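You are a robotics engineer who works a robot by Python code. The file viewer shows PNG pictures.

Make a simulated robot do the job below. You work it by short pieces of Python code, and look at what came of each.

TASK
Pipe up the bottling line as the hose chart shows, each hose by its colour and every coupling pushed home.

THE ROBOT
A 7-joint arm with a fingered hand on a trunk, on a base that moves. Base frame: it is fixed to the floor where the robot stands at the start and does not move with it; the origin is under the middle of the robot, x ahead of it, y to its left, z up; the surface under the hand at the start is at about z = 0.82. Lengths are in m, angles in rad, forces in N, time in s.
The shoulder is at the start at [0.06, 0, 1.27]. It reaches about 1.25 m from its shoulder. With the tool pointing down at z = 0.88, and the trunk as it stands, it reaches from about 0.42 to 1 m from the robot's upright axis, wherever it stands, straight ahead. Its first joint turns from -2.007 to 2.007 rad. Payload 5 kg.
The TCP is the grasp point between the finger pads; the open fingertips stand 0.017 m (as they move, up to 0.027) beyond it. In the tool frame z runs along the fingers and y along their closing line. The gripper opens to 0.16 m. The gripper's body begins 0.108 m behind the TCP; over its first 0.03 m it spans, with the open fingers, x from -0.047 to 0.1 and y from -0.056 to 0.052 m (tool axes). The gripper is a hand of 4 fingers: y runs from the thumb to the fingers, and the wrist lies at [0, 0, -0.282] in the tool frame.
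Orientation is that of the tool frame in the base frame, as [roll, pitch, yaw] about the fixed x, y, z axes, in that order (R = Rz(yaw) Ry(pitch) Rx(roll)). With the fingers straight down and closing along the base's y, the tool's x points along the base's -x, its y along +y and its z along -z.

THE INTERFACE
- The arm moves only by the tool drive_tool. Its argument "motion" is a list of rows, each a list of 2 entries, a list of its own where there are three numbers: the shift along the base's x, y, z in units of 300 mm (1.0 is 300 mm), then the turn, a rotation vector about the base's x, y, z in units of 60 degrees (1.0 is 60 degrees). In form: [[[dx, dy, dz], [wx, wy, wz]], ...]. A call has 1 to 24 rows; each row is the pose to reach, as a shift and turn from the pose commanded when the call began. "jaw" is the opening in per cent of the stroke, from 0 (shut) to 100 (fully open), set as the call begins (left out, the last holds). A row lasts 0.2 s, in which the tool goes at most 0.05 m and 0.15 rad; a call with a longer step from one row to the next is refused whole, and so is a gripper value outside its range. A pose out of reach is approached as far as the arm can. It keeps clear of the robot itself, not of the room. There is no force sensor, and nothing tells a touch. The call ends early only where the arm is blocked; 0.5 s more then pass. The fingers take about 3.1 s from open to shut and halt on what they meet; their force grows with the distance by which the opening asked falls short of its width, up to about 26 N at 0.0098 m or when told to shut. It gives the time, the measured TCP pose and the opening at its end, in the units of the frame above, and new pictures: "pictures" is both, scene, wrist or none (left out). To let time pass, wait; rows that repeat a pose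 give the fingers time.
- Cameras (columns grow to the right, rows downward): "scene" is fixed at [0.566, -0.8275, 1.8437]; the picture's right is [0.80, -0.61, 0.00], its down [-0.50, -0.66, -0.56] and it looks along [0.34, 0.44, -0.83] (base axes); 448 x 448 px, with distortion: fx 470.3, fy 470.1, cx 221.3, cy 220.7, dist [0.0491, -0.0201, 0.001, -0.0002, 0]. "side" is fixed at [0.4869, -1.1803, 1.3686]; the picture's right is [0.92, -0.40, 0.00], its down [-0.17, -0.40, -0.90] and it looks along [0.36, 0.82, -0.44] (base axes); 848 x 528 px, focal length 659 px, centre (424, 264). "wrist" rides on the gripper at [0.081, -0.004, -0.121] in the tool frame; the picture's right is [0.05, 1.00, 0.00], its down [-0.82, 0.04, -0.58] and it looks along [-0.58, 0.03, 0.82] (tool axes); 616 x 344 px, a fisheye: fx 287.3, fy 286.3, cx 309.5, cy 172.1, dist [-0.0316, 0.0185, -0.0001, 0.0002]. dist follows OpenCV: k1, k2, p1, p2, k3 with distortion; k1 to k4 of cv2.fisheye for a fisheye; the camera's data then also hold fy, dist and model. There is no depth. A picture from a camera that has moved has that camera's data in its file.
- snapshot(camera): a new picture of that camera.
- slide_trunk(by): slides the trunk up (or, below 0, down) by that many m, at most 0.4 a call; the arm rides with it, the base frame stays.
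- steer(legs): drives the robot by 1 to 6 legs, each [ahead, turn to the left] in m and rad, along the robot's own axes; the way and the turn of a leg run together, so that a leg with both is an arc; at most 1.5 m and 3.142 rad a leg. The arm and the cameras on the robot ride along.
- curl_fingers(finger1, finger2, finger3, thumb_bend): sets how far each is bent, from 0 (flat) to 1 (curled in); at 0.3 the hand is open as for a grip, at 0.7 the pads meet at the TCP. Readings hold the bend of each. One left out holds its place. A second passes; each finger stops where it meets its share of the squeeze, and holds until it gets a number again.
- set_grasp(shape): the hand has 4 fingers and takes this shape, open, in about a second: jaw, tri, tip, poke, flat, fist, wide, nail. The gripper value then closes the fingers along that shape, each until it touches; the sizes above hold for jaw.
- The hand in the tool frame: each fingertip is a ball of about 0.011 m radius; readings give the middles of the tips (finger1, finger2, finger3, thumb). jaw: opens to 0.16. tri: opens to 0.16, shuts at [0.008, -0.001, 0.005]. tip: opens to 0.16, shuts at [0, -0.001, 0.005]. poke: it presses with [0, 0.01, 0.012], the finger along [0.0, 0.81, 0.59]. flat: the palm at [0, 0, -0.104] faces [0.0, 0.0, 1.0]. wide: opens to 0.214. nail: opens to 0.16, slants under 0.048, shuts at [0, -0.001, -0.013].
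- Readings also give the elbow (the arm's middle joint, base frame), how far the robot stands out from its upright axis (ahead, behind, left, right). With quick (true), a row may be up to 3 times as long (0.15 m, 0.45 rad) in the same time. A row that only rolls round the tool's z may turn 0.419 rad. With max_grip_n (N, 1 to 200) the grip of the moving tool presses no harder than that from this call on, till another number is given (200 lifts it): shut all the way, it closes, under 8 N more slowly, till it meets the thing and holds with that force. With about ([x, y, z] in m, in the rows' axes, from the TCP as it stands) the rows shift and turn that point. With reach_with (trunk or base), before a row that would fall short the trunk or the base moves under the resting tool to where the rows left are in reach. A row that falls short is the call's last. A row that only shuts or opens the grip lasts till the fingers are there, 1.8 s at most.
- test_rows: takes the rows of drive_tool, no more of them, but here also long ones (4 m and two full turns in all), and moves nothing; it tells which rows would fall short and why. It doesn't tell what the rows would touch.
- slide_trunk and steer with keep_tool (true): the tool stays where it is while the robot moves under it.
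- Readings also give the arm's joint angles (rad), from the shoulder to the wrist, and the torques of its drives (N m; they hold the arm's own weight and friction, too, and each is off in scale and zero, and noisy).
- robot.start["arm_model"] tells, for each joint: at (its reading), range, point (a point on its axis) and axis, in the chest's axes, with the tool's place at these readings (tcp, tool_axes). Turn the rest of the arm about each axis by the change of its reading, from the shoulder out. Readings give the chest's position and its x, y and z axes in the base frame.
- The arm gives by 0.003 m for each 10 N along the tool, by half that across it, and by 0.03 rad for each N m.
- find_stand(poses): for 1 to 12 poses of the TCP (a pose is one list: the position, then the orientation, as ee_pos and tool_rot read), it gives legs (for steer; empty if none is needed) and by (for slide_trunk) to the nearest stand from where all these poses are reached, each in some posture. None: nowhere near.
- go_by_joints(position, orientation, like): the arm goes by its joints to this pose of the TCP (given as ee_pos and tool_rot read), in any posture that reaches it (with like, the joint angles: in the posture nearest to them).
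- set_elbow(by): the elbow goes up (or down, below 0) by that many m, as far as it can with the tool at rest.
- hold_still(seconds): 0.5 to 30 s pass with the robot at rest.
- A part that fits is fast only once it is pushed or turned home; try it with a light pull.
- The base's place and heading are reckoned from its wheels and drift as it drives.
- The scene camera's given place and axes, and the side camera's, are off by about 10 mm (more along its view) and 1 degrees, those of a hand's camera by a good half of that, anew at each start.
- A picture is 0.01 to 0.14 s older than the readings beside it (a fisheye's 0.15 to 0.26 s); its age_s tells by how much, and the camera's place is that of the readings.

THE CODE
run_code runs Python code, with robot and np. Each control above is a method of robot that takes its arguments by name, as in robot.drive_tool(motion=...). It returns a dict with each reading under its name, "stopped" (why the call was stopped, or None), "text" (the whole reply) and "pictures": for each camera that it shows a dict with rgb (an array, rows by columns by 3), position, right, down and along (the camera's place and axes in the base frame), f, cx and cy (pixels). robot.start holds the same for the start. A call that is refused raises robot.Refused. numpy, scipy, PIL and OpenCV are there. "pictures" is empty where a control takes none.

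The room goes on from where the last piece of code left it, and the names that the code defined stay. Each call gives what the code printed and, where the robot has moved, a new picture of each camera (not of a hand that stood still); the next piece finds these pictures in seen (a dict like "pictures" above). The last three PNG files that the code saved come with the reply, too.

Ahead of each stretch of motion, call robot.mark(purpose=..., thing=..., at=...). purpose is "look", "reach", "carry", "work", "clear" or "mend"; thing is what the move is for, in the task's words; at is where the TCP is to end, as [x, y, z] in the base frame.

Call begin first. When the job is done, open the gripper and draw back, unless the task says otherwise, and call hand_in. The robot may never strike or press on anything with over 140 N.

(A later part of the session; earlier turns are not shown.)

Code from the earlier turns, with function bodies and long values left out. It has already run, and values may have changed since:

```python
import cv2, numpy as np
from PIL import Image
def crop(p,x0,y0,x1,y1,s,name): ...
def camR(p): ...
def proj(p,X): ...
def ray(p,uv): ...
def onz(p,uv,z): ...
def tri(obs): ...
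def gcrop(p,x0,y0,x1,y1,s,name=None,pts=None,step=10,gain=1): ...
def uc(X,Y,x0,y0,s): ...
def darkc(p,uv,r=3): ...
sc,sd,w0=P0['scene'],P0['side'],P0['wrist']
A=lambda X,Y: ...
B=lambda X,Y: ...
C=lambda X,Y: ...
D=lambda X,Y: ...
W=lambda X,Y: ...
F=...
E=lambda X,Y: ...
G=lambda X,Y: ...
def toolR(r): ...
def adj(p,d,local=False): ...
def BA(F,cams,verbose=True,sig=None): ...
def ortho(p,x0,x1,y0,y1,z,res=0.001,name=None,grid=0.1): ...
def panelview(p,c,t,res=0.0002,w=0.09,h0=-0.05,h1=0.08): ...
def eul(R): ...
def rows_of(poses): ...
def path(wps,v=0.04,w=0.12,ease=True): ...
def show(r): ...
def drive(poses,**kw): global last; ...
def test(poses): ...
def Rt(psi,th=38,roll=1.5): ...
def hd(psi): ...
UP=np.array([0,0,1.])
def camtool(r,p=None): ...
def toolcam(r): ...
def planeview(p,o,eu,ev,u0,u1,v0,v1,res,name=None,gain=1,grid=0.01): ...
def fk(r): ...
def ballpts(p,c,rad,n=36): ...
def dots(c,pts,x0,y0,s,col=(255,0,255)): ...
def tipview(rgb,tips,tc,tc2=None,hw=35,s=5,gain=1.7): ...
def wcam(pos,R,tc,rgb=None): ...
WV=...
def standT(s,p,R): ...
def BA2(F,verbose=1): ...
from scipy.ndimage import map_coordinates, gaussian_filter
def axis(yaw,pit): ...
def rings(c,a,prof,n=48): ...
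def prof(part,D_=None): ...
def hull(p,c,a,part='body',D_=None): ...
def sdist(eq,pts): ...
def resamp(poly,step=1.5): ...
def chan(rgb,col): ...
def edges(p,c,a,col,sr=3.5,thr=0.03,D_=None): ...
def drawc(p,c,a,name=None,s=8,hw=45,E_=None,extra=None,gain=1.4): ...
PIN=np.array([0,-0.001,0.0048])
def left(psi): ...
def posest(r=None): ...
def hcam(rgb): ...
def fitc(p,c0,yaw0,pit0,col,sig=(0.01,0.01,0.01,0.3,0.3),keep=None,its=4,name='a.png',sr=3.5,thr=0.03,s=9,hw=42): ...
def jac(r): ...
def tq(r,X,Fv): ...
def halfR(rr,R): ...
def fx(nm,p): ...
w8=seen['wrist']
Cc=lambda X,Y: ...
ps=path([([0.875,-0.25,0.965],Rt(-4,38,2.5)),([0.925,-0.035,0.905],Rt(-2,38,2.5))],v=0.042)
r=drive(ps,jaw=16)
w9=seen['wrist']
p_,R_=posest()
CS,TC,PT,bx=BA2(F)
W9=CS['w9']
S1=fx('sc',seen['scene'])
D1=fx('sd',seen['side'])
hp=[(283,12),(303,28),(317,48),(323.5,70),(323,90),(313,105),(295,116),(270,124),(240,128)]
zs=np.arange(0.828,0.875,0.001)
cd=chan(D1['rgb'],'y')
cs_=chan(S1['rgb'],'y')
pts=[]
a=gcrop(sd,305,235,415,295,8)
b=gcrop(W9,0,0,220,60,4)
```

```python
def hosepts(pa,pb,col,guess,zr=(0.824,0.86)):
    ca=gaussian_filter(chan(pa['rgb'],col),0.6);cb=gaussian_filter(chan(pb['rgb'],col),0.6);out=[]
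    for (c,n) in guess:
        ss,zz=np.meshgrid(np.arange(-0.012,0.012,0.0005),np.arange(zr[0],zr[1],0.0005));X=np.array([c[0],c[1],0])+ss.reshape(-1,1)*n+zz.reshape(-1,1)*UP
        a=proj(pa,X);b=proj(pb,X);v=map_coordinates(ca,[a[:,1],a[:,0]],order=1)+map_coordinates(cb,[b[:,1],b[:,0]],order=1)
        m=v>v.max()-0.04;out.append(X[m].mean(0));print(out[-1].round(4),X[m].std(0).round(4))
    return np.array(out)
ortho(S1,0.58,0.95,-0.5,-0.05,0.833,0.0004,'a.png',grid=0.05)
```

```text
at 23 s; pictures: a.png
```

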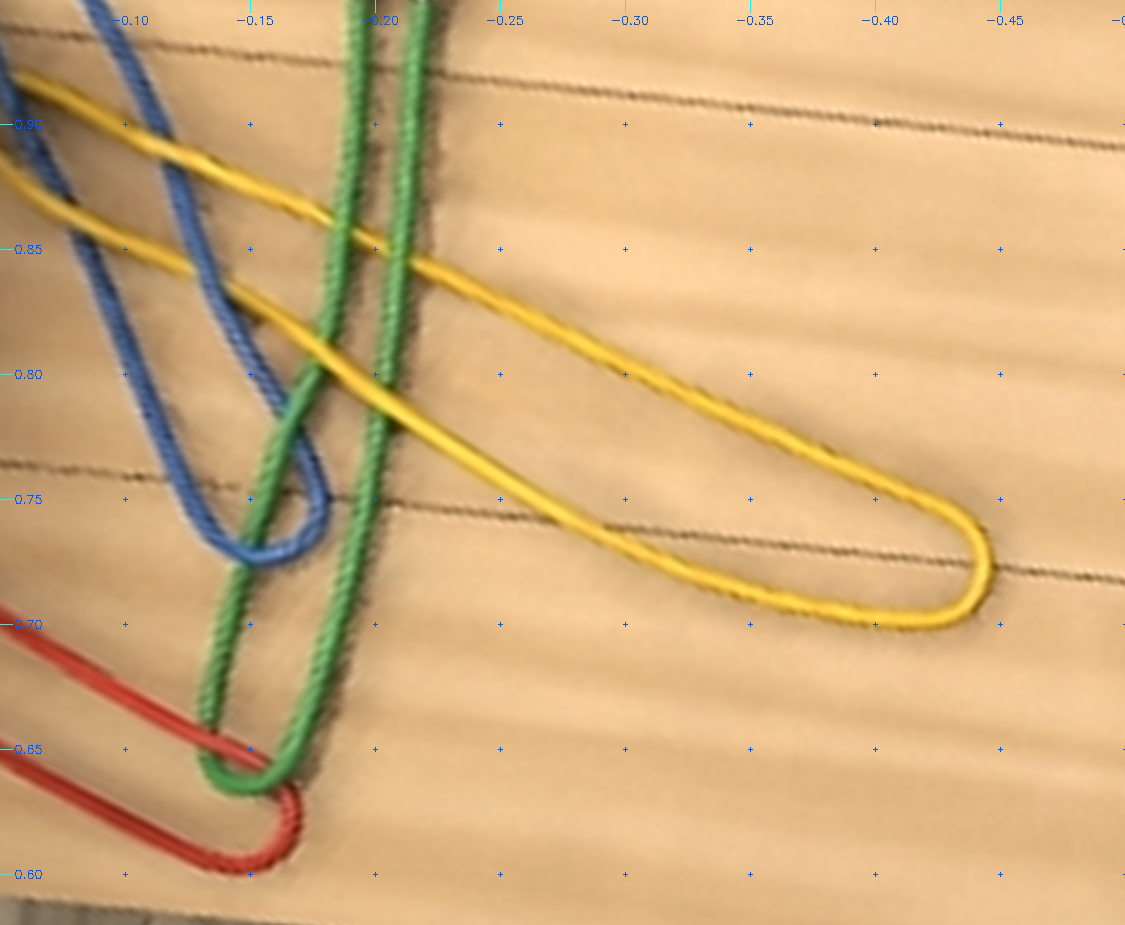

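```python
ZT=0.823
psi=54;Rg=Rt(psi,14,3)
P=np.array([0.767,-0.236,ZT+0.0115]);g=P-Rg@PIN
robot.mark(purpose='mend',thing='yellow hose',at=g.tolist())
ps=path([([0.83,-0.16,0.915],Rt(30,24,3)),(g+UP*0.03,Rg)],v=0.036,w=0.13)
test(ps)
r=drive(ps,jaw=17)
```

```text
every row is in reach
fingertips at the last pose, as now bent (base frame): [[0.646, -0.19, 0.883], [0.748, -0.222, 0.864], [0.681, -0.143, 0.897], [0.787, -0.25, 0.864]]
t 25.3 stop None ee [0.7652, -0.2347, 0.8684] err mm [-0.5  1.8 -0.8] rot mrad [ 2.  1. -3.] grip 0.028
  q [0.859, 1.154, 0.684, 1.534, -0.602, 0.682, -2.538] tq [-1.55, -36.3, 10.9, -12.51, 0.17, -0.02, -0.05] chest [-0.0005, -0.0001, 1.2704]
at 25 s; pictures: scene, wrist, side
```

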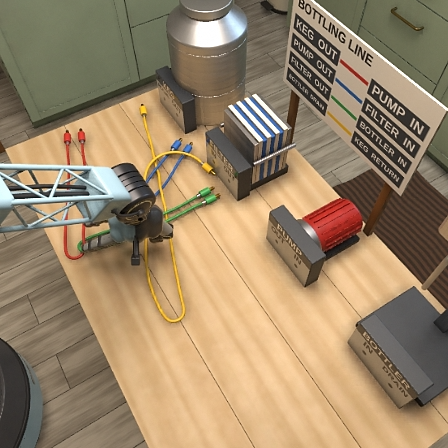

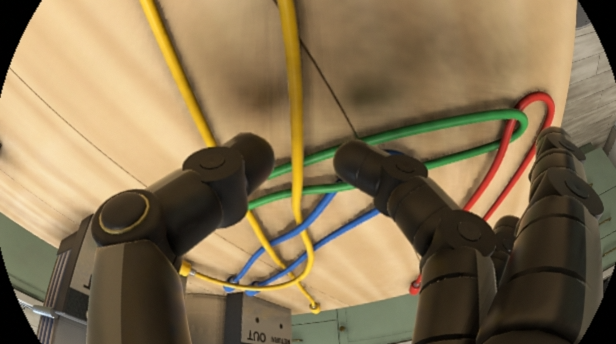

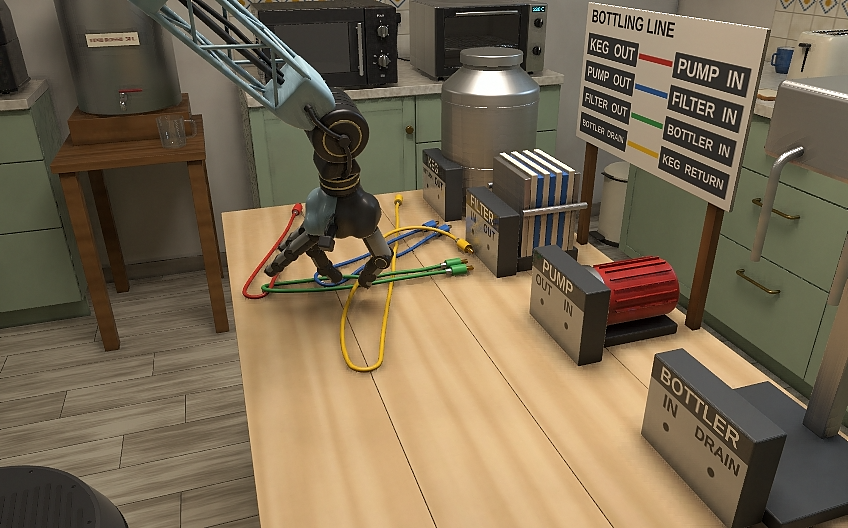

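```python
w10=seen['wrist'];p_,R_=posest();W10=wcam(p_,R_,TC,w10['rgb'])
for z in (0.820,0.823,0.826):
    b=p_+(R_@np.array([[0,0.024,0.0059],[0,-0.026,0.004]]).T).T;b[:,2]=z;print(z,proj(W10,b).round(1).tolist())
cy=chan(w10['rgb'],'y')
for v in (100,110,120,130,140,150):
    row=cy[v,280:315];m=row>(row.max()+np.median(cy[v,270:283]))/2;u=280+np.nonzero(m)[0].mean()
    print(v,u,m.sum(),[onz(W10,(u,v),z).round(4).tolist() for z in (0.832,0.838)])
print(P,p_+R_@PIN)
gcrop(W10,220,60,420,230,5,'a.png',gain=1.2)
```

```text
0.82 [[343.0, 105.9], [258.6, 104.6]]
0.823 [[343.6, 108.9], [258.2, 107.7]]
0.826 [[344.3, 112.0], [257.7, 110.8]]
100 296.5 12 [[0.7618, -0.2455, 0.832], [0.7594, -0.249, 0.838]]
110 296.5 12 [[0.7657, -0.24, 0.832], [0.7631, -0.2438, 0.838]]
120 296.5 12 [[0.7698, -0.2342, 0.832], [0.767, -0.2382, 0.838]]
130 296.5 12 [[0.7742, -0.228, 0.832], [0.7711, -0.2323, 0.838]]
140 297.0 11 [[0.7786, -0.2213, 0.832], [0.7753, -0.2259, 0.838]]
150 297.0 11 [[0.7835, -0.2143, 0.832], [0.78, -0.2193, 0.838]]
[ 0.767  -0.236   0.8345] [ 0.76649065 -0.23420085  0.86369627]
at 25 s; pictures: a.png
```

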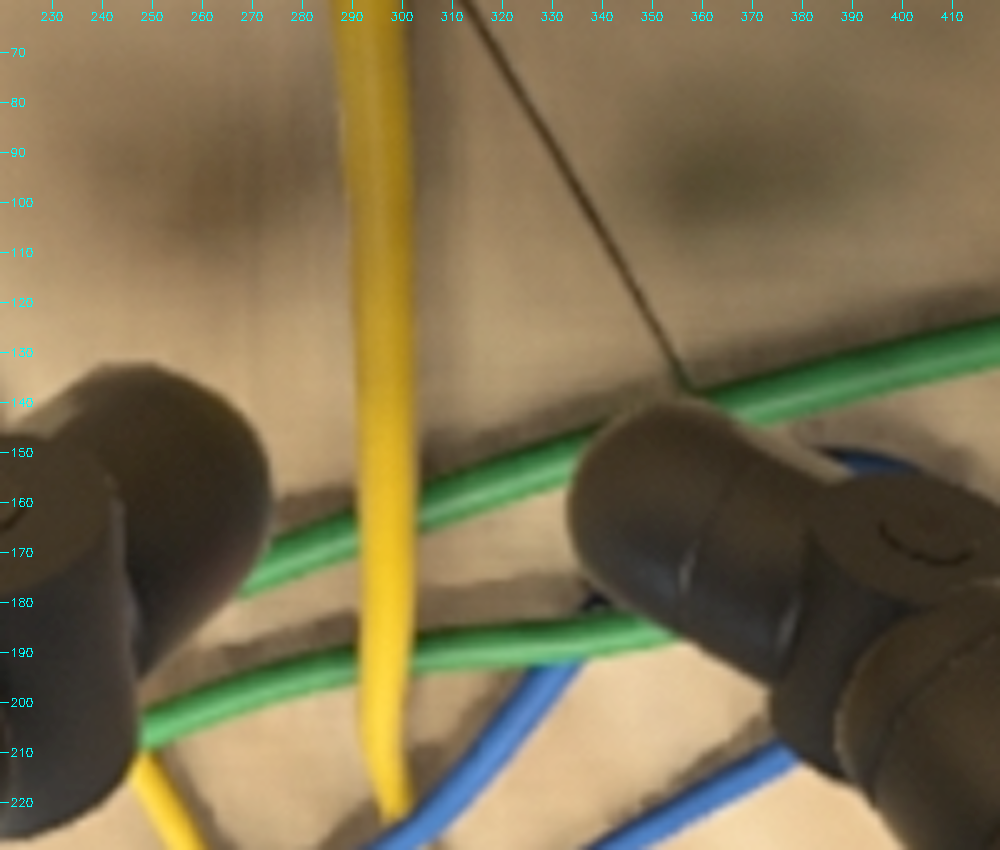

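```python
g=g+np.array([0.0018,-0.0012,-0.0005])
r=drive(path([(g,Rg)],v=0.009),jaw=13,pictures='wrist');print(r['fingertips'])
gcrop(r['pictures']['wrist'],220,90,420,210,6,'a.png',gain=1.5)
```

```text
t 26.8 stop None ee [0.7699, -0.2374, 0.8406] err mm [2.4 0.3 1.9] rot mrad [-4. -7. -4.] grip 0.0207
  q [0.843, 1.194, 0.661, 1.511, -0.621, 0.649, -2.538] tq [-1.03, -33.3, 9.29, -9.52, -0.11, -0.06, 0.03] chest [-0.0008, -0.0001, 1.2705]
[[0.0293, 0.1245, -0.0148], [0.0001, 0.0216, 0.0067], [-0.03, 0.1237, -0.0137], [0.0, -0.0207, 0.0033]]
at 27 s; pictures: scene, wrist, side, a.png
```

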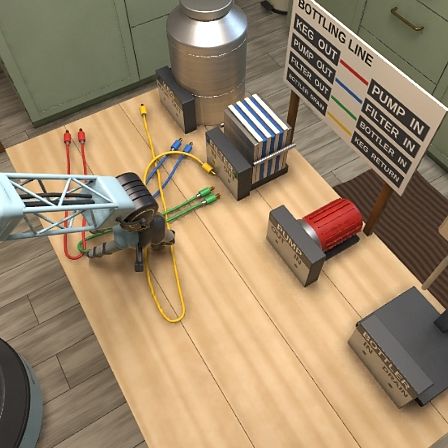

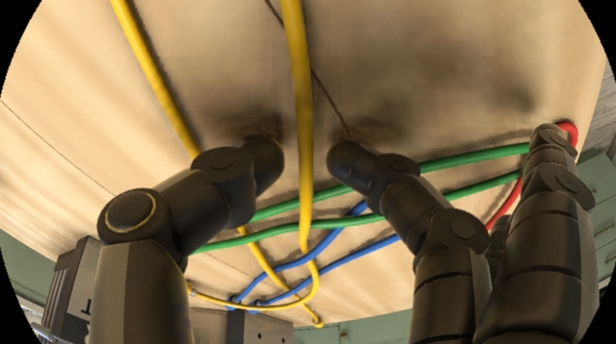

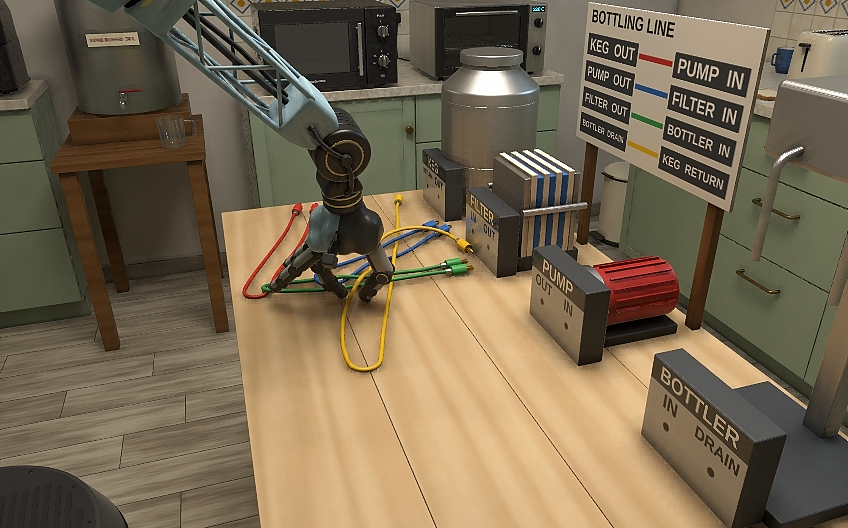

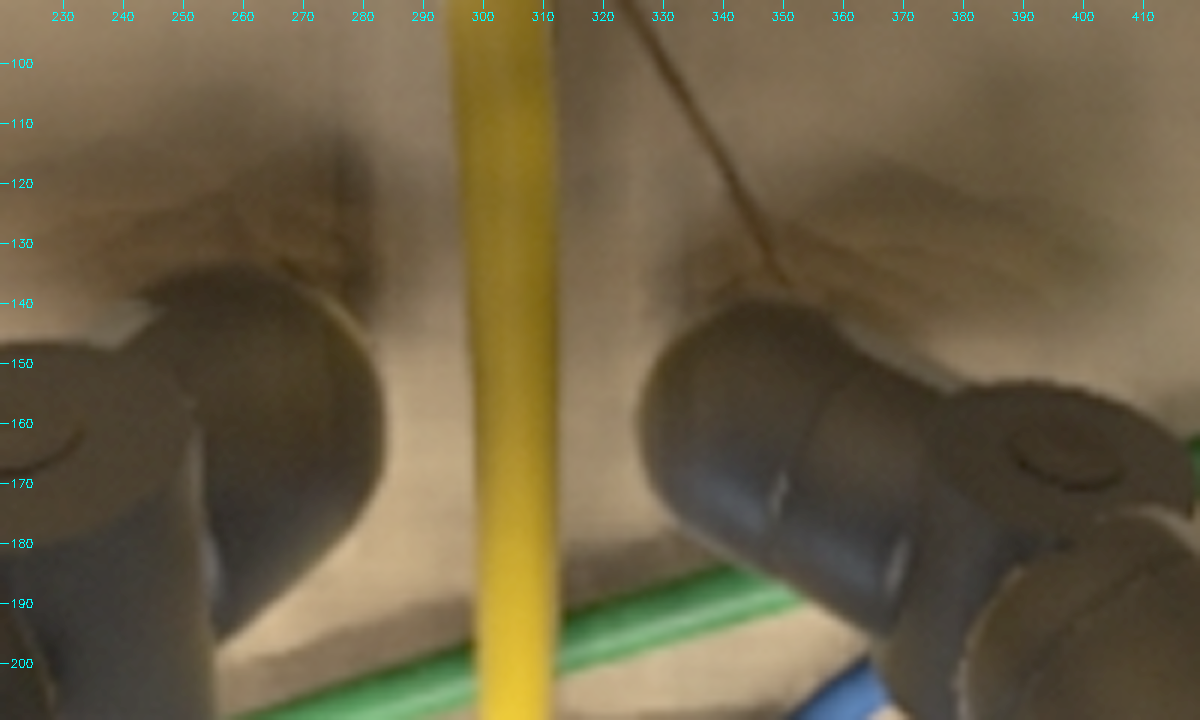

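```python
g=g+UP*0.0012
r=drive([(g,Rg)],jaw=1,pictures='wrist');print(r['bend'],r['fingertips'])
a=gcrop(r['pictures']['wrist'],240,110,370,200,5,gain=1.5)
r=drive(path([(g+UP*0.03-hd(psi)*0.03,Rg)],v=0.012),pictures='wrist');print(r['bend'],r['fingertips'])
b=gcrop(r['pictures']['wrist'],240,110,370,200,5,gain=1.5)
Image.fromarray(np.hstack([a,b])).save('a.png')
```

```text
t 27.5 stop None ee [0.7691, -0.237, 0.8405] err mm [1.6 0.7 0.6] rot mrad [-4. -8. -2.] grip 0.0072
  q [0.843, 1.192, 0.661, 1.513, -0.621, 0.648, -2.536] tq [-1.23, -32.57, 9.72, -9.13, 0.05, 0.91, -0.09] chest [-0.0006, -0.0001, 1.2704]
[0.01, 0.68, 0.02, 0.68] [[0.0293, 0.1245, -0.0148], [-0.0002, 0.0138, 0.0076], [-0.0306, 0.1233, -0.0137], [-0.0003, -0.0184, 0.0045]]
t 29.1 stop None ee [0.7505, -0.2627, 0.8711] err mm [ 0.6 -0.7  1.2] rot mrad [-2. -3. -4.] grip 0.0
  q [0.904, 1.147, 0.686, 1.548, -0.607, 0.682, -2.573] tq [0.44, -35.26, 11.54, -13.39, 0.05, 0.11, -0.13] chest [-0.0004, -0.0002, 1.2704]
[0.23, 0.7, 0.17, 0.7] [[0.0292, 0.0986, 0.0035], [0.0004, 0.0115, 0.007], [-0.0295, 0.1055, 0.0004], [-0.0005, -0.015, 0.0051]]
at 29 s; pictures: scene, wrist, side, a.png
```

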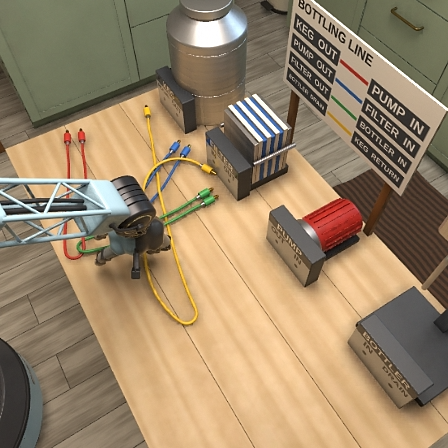

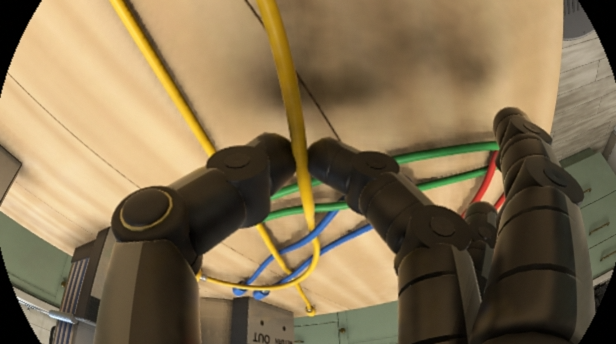

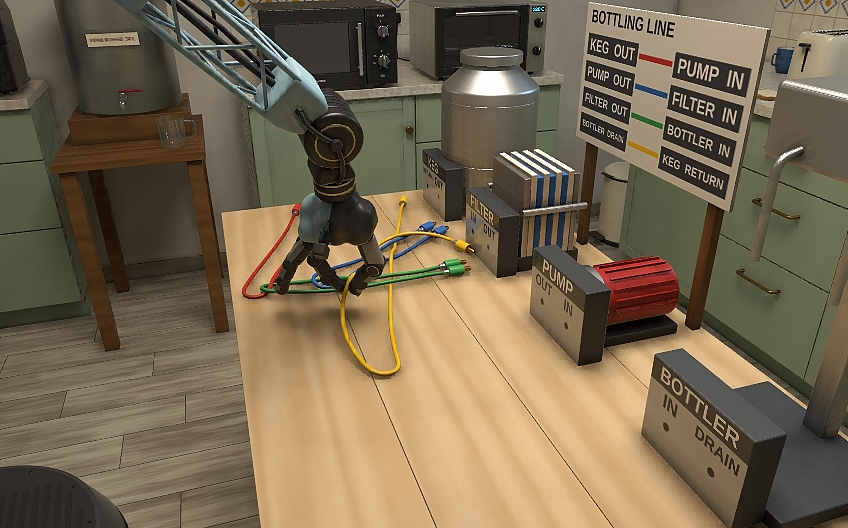

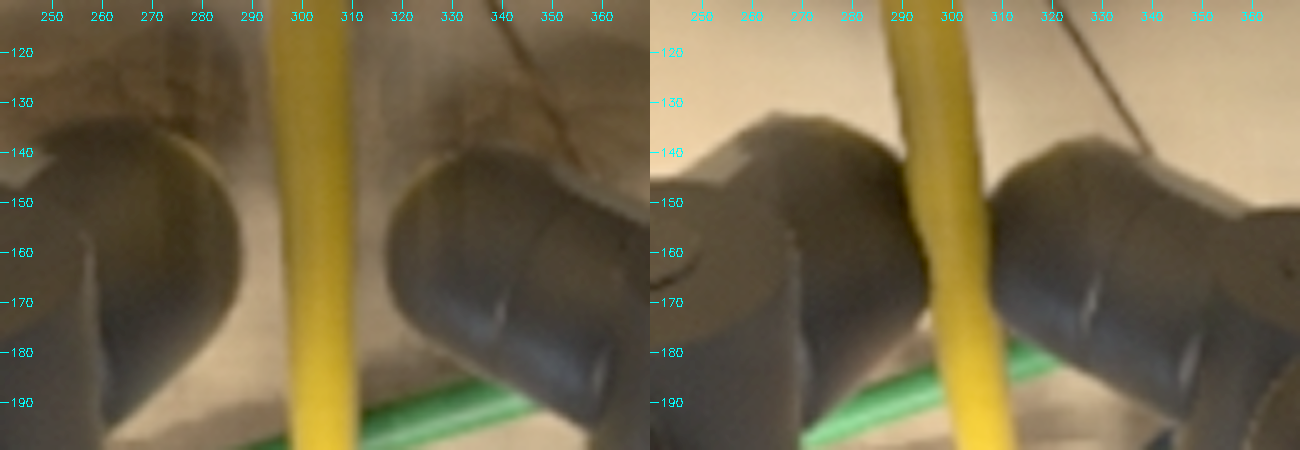

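```python
robot.mark(purpose='mend',thing='yellow hose',at=[0.71,-0.36,0.89])
r=drive(path([([0.725,-0.31,0.882],Rt(60,14,3)),([0.71,-0.365,0.89],Rt(68,14,3))],v=0.016));print(r['bend'],r['fingertips'])
```

```text
t 31.4 stop None ee [0.7111, -0.3649, 0.8894] err mm [ 1.1  0.1 -0.6] rot mrad [-1.  1. -2.] grip 0.0
  q [1.082, 1.22, 0.82, 1.438, -0.703, 0.913, -2.908] tq [-0.53, -36.32, 12.12, -12.42, 0.15, 0.44, 0.0] chest [0.001, -0.0006, 1.2724]
[0.27, 0.7, 0.27, 0.7] [[0.03, 0.0943, 0.005], [0.0004, 0.0115, 0.007], [-0.0298, 0.0942, 0.0053], [-0.0005, -0.015, 0.0051]]
at 31 s; pictures: scene, wrist, side
```

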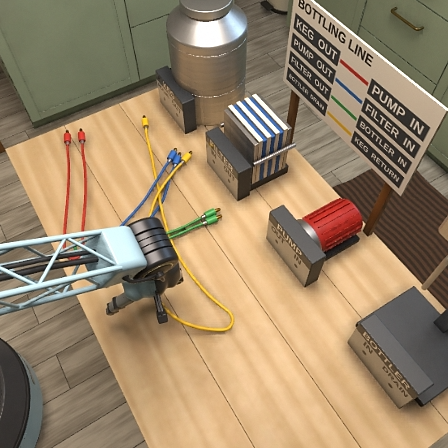

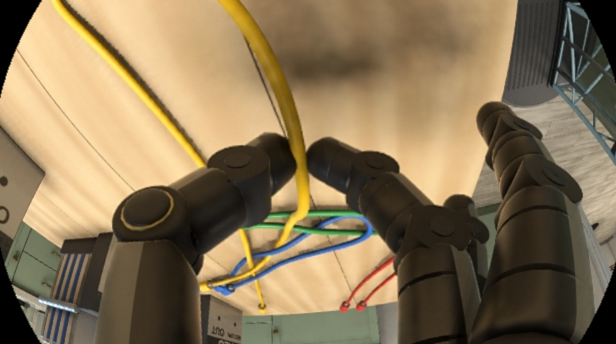

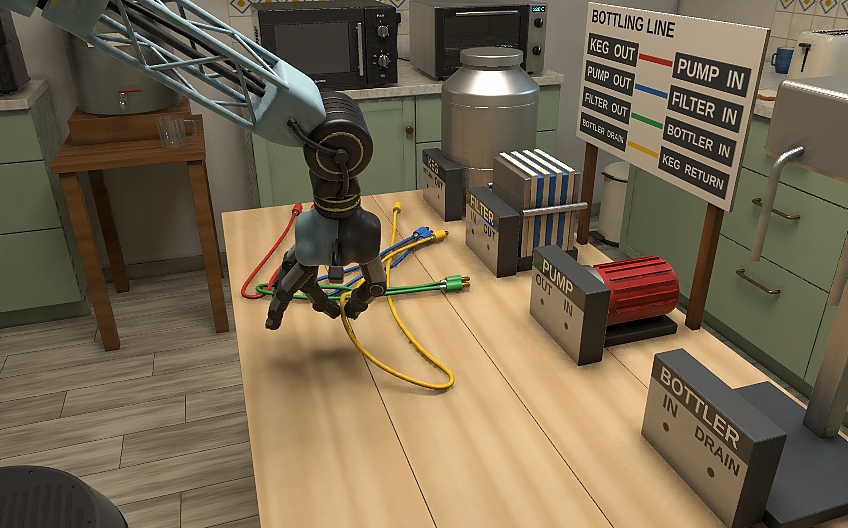

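```python
w=seen['wrist']
im=gcrop(w,180,180,400,320,6,gain=1.3,step=0);Image.fromarray(im[::-1,::-1]).save('a.png')
gcrop(seen['side'],240,190,490,320,6,'b.png',gain=1.3)
ortho(fx('sc',seen['scene']),0.6,1.1,-0.6,0.25,0.833,0.0007,'c.png',grid=0.05)
```

```text
at 31 s; pictures: a.png, b.png, c.png
```

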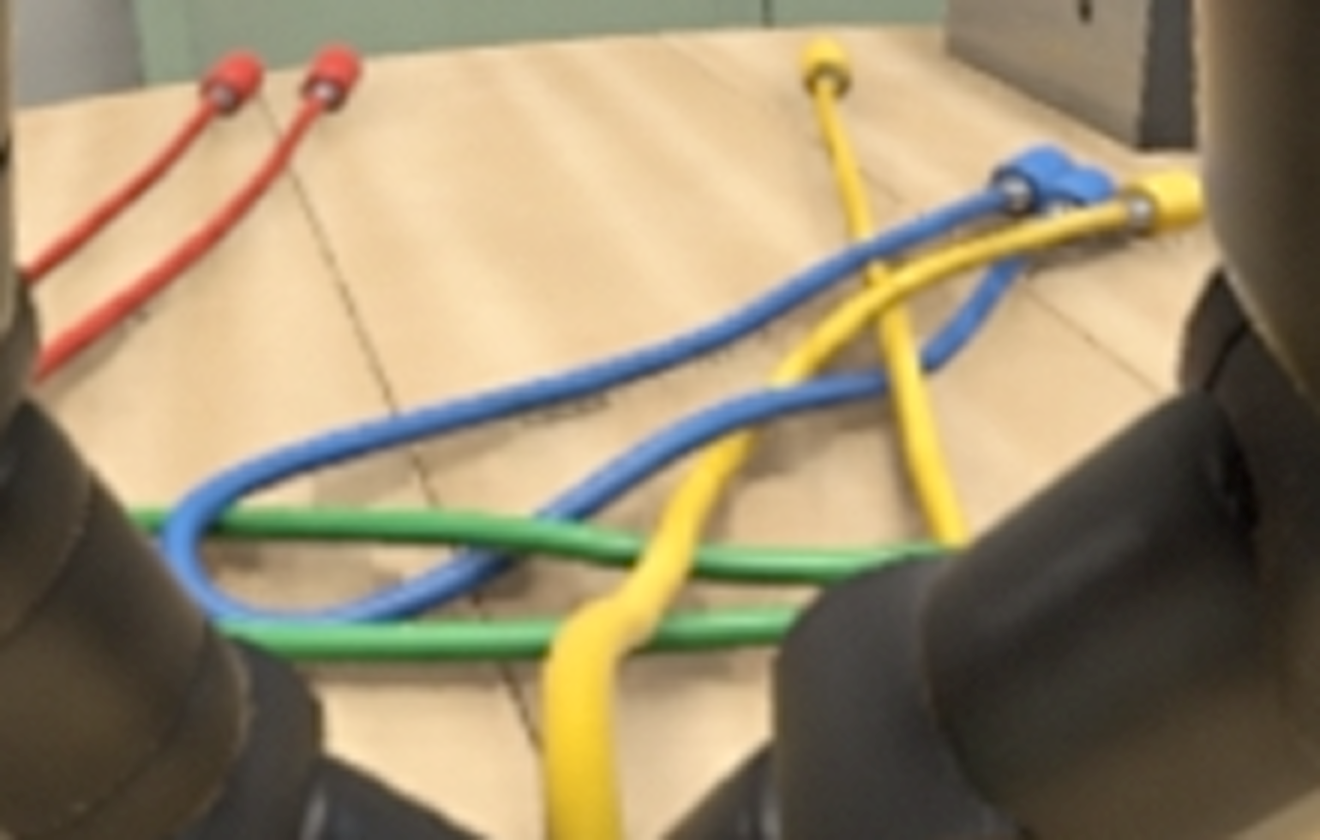

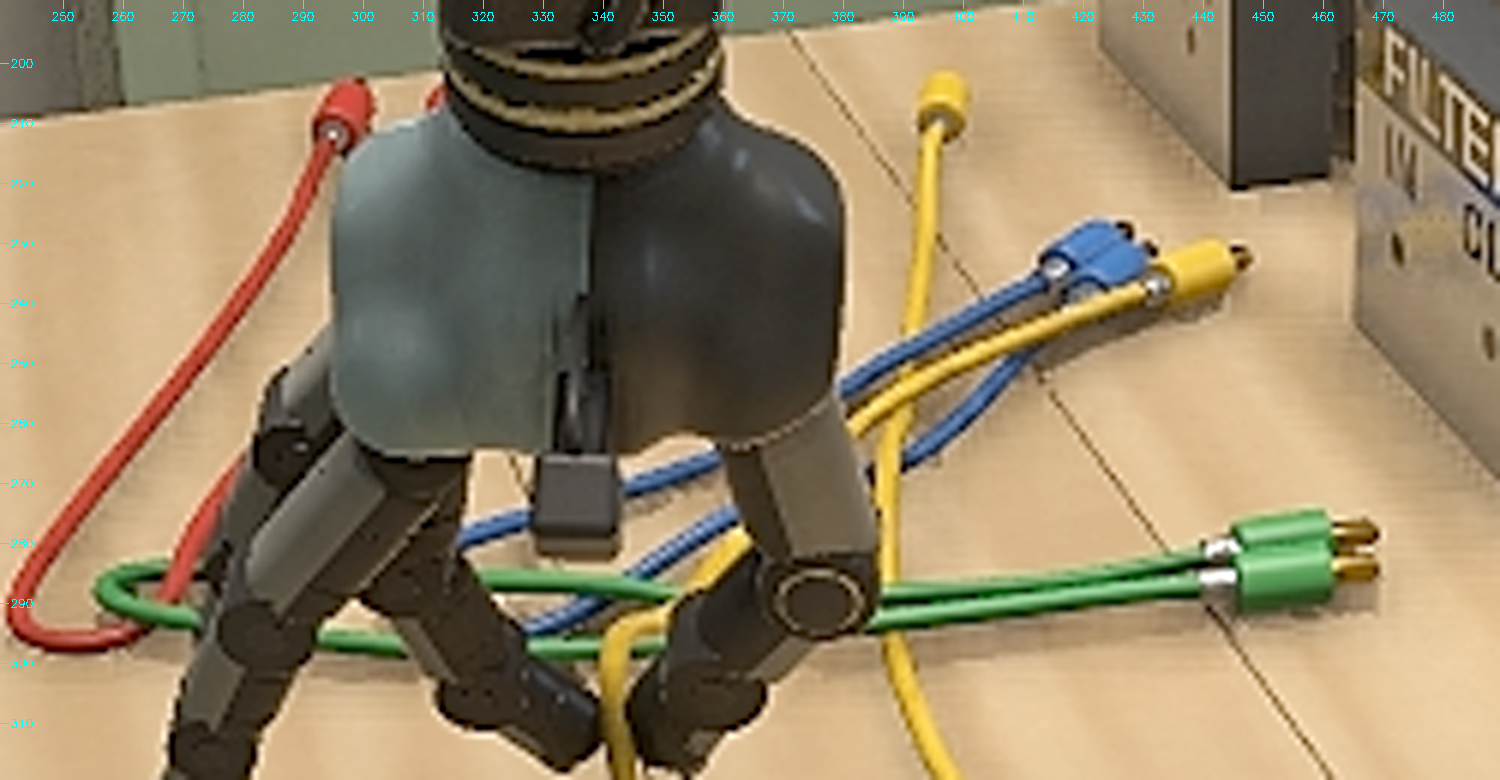

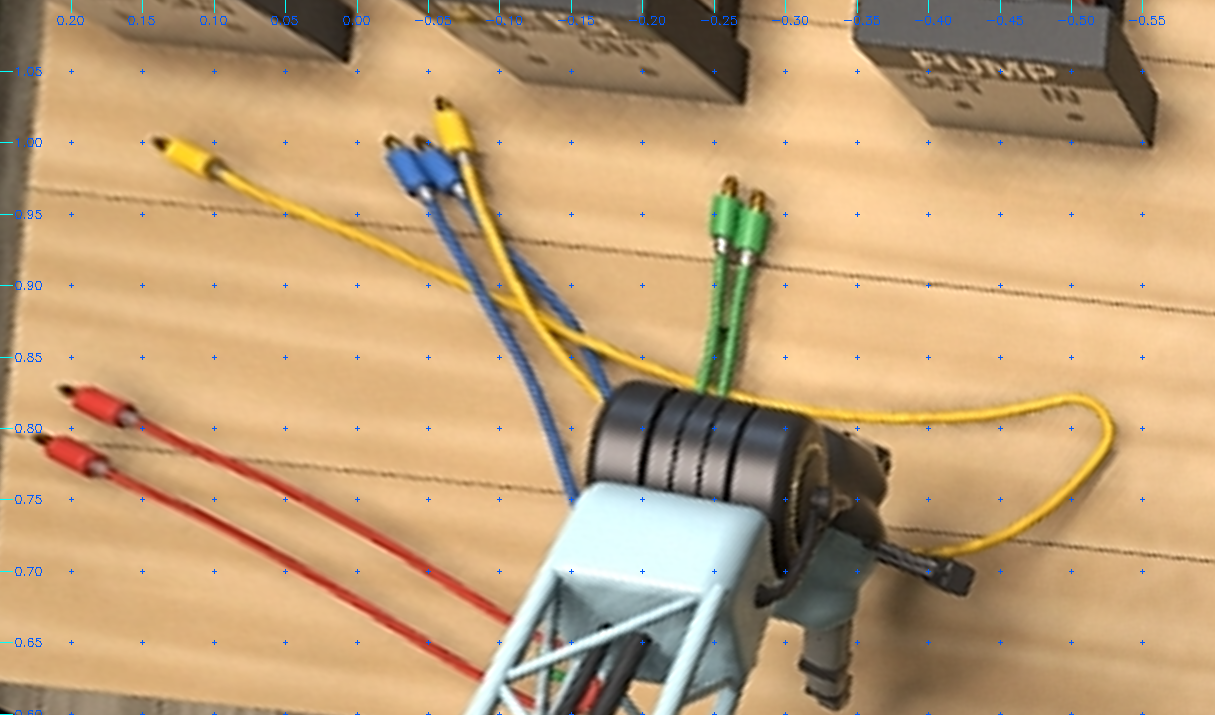

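```python
ps=path([([0.705,-0.45,0.93],Rt(62,14,3)),([0.70,-0.52,0.97],Rt(56,14,3))],v=0.02)
test(ps)
robot.mark(purpose='mend',thing='yellow hose',at=[0.70,-0.52,0.97])
r=drive(ps);print(r['bend'])
```

```text
every row is in reach
fingertips at the last pose, as now bent (base frame): [[0.607, -0.49, 0.963], [0.692, -0.512, 0.964], [0.64, -0.443, 0.977], [0.713, -0.527, 0.964]]
t 33.9 stop None ee [0.7005, -0.5204, 0.9691] err mm [ 0.5 -0.4 -0.9] rot mrad [ 2. -3.  1.] grip 0.0
  q [1.166, 1.21, 0.834, 1.169, -0.599, 1.108, -2.972] tq [-0.19, -38.95, 11.25, -16.33, -0.03, 0.13, -0.07] chest [0.001, -0.0007, 1.2724]
[0.27, 0.7, 0.27, 0.7]
at 34 s; pictures: scene, wrist, side
```

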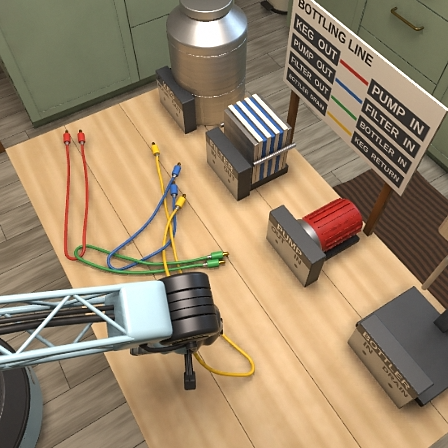

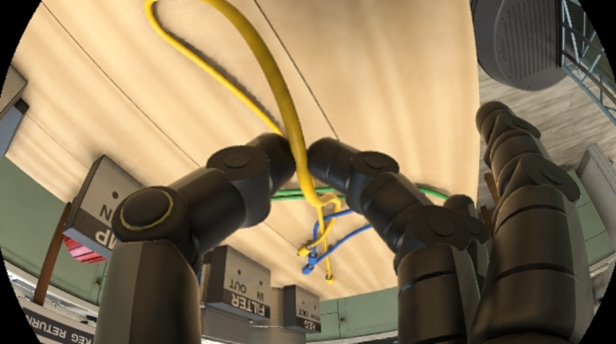

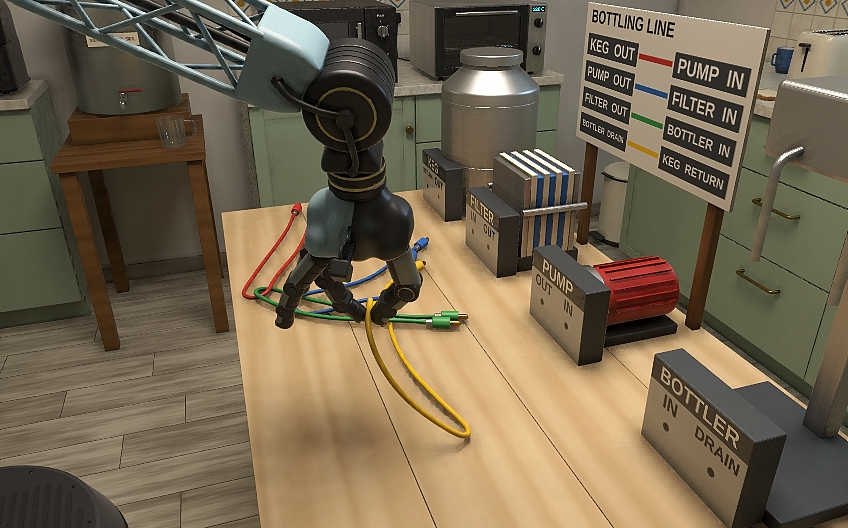

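```python
w=seen['wrist']
im=gcrop(w,260,170,400,295,8,gain=1.3,step=0);Image.fromarray(im[::-1,::-1]).save('a.png')
gcrop(seen['scene'],60,130,240,290,7,'b.png',gain=1.1)
ortho(fx('sc',seen['scene']),0.55,1.1,-0.7,0.25,0.833,0.0007,'c.png',grid=0.05)
```

```text
at 34 s; pictures: a.png, b.png, c.png
```

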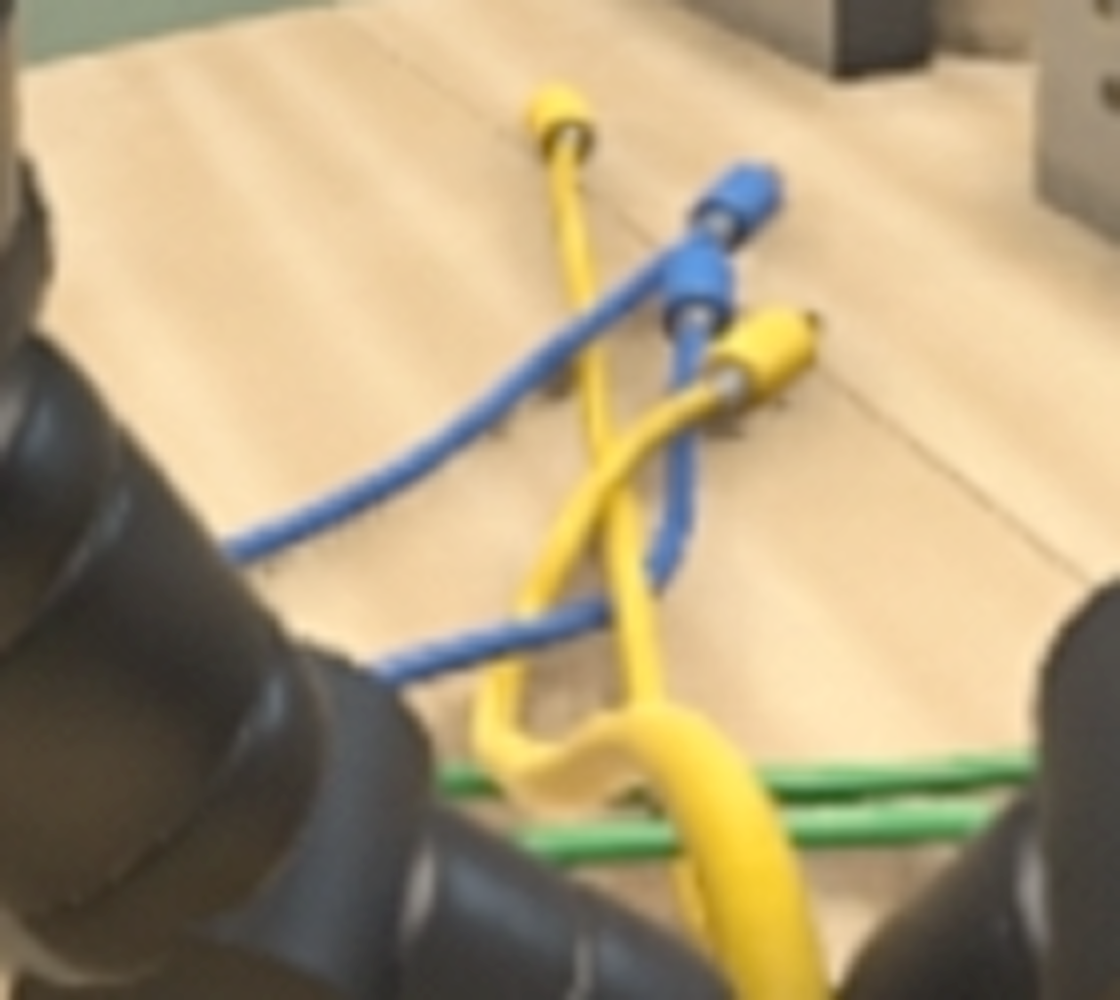

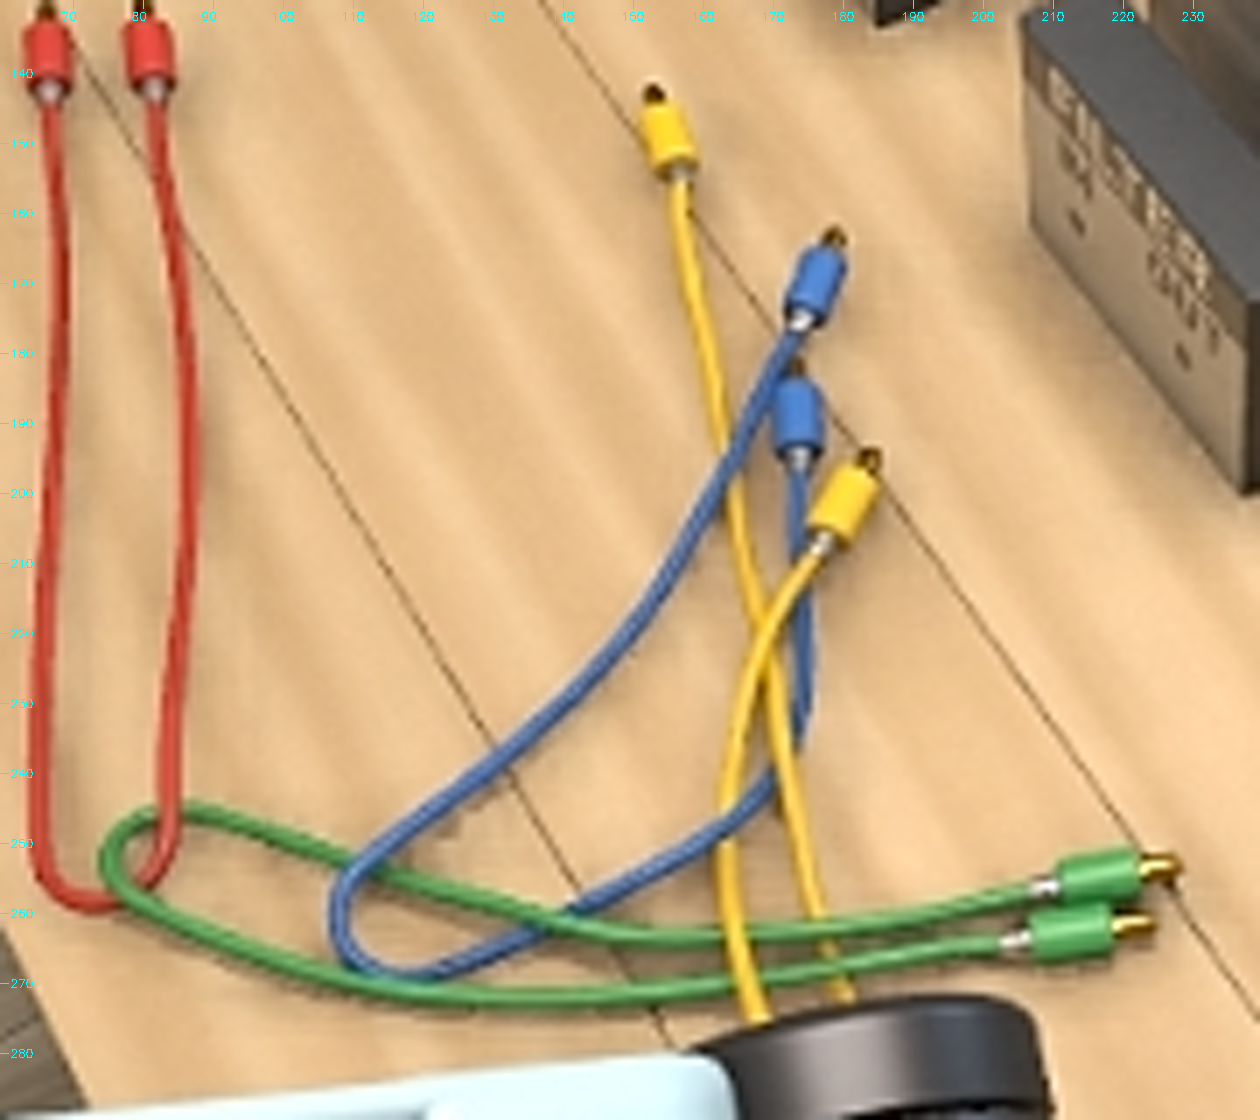

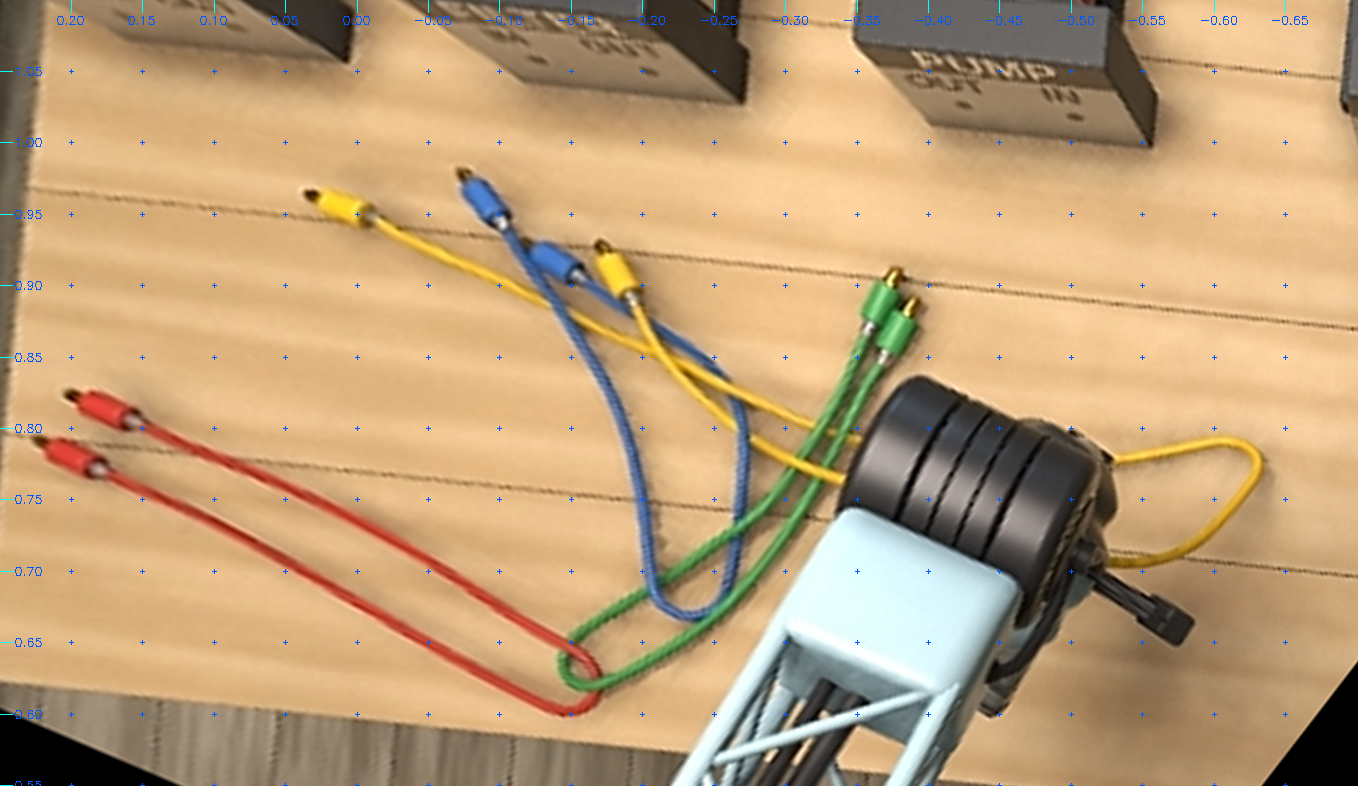

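```python
ps=path([([0.715,-0.545,1.06],Rt(50,14,3)),([0.725,-0.555,1.17],Rt(44,14,3))],v=0.022)
test(ps)
robot.mark(purpose='mend',thing='yellow hose',at=[0.725,-0.555,1.17])
r=drive(ps);print(r['bend'])
```

```text
every row is in reach
fingertips at the last pose, as now bent (base frame): [[0.64, -0.507, 1.163], [0.719, -0.546, 1.164], [0.682, -0.467, 1.177], [0.737, -0.565, 1.164]]
t 36.9 stop None ee [0.7271, -0.5563, 1.1706] err mm [ 2.1 -1.3  0.6] rot mrad [-3. -0.  2.] grip 0.0
  q [1.119, 1.056, 0.86, 0.948, -0.485, 1.361, -2.826] tq [-0.54, -39.18, 10.17, -19.07, 0.25, -0.1, -0.07] chest [0.0005, 0.0001, 1.2708]
[0.27, 0.7, 0.27, 0.7]
at 37 s; pictures: scene, wrist, side
```

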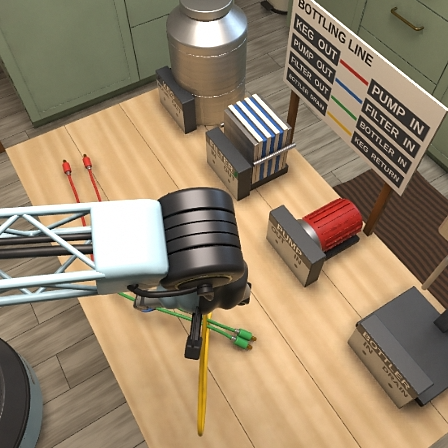

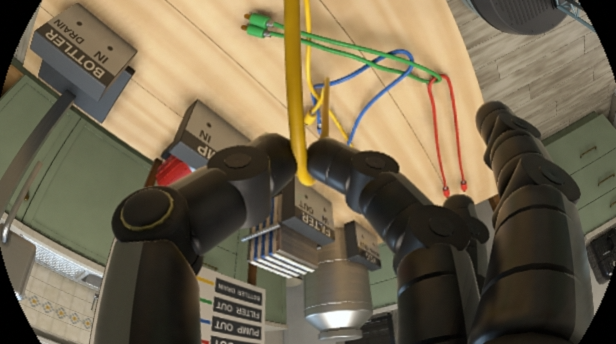

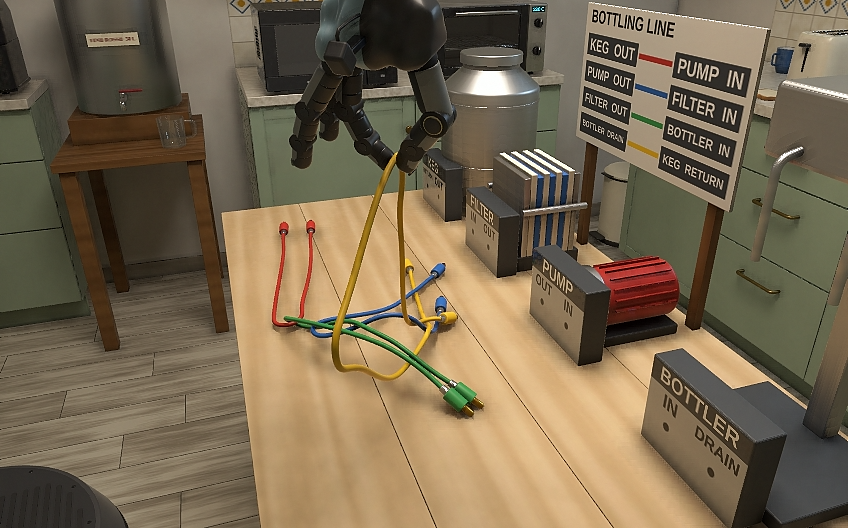

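```python
w=seen['wrist']
im=gcrop(w,230,0,480,200,5,gain=1.2,step=0);Image.fromarray(im[::-1,::-1]).save('a.png')
gcrop(seen['side'],270,245,500,425,6,'b.png',gain=1.1)
p_,R_=posest();Wn=wcam(p_,R_,TC,w['rgb'])
ortho(Wn,0.5,1.1,-0.8,0.2,0.830,0.0008,'c.png',grid=0.05)
```

```text
at 37 s; pictures: a.png, b.png, c.png
```

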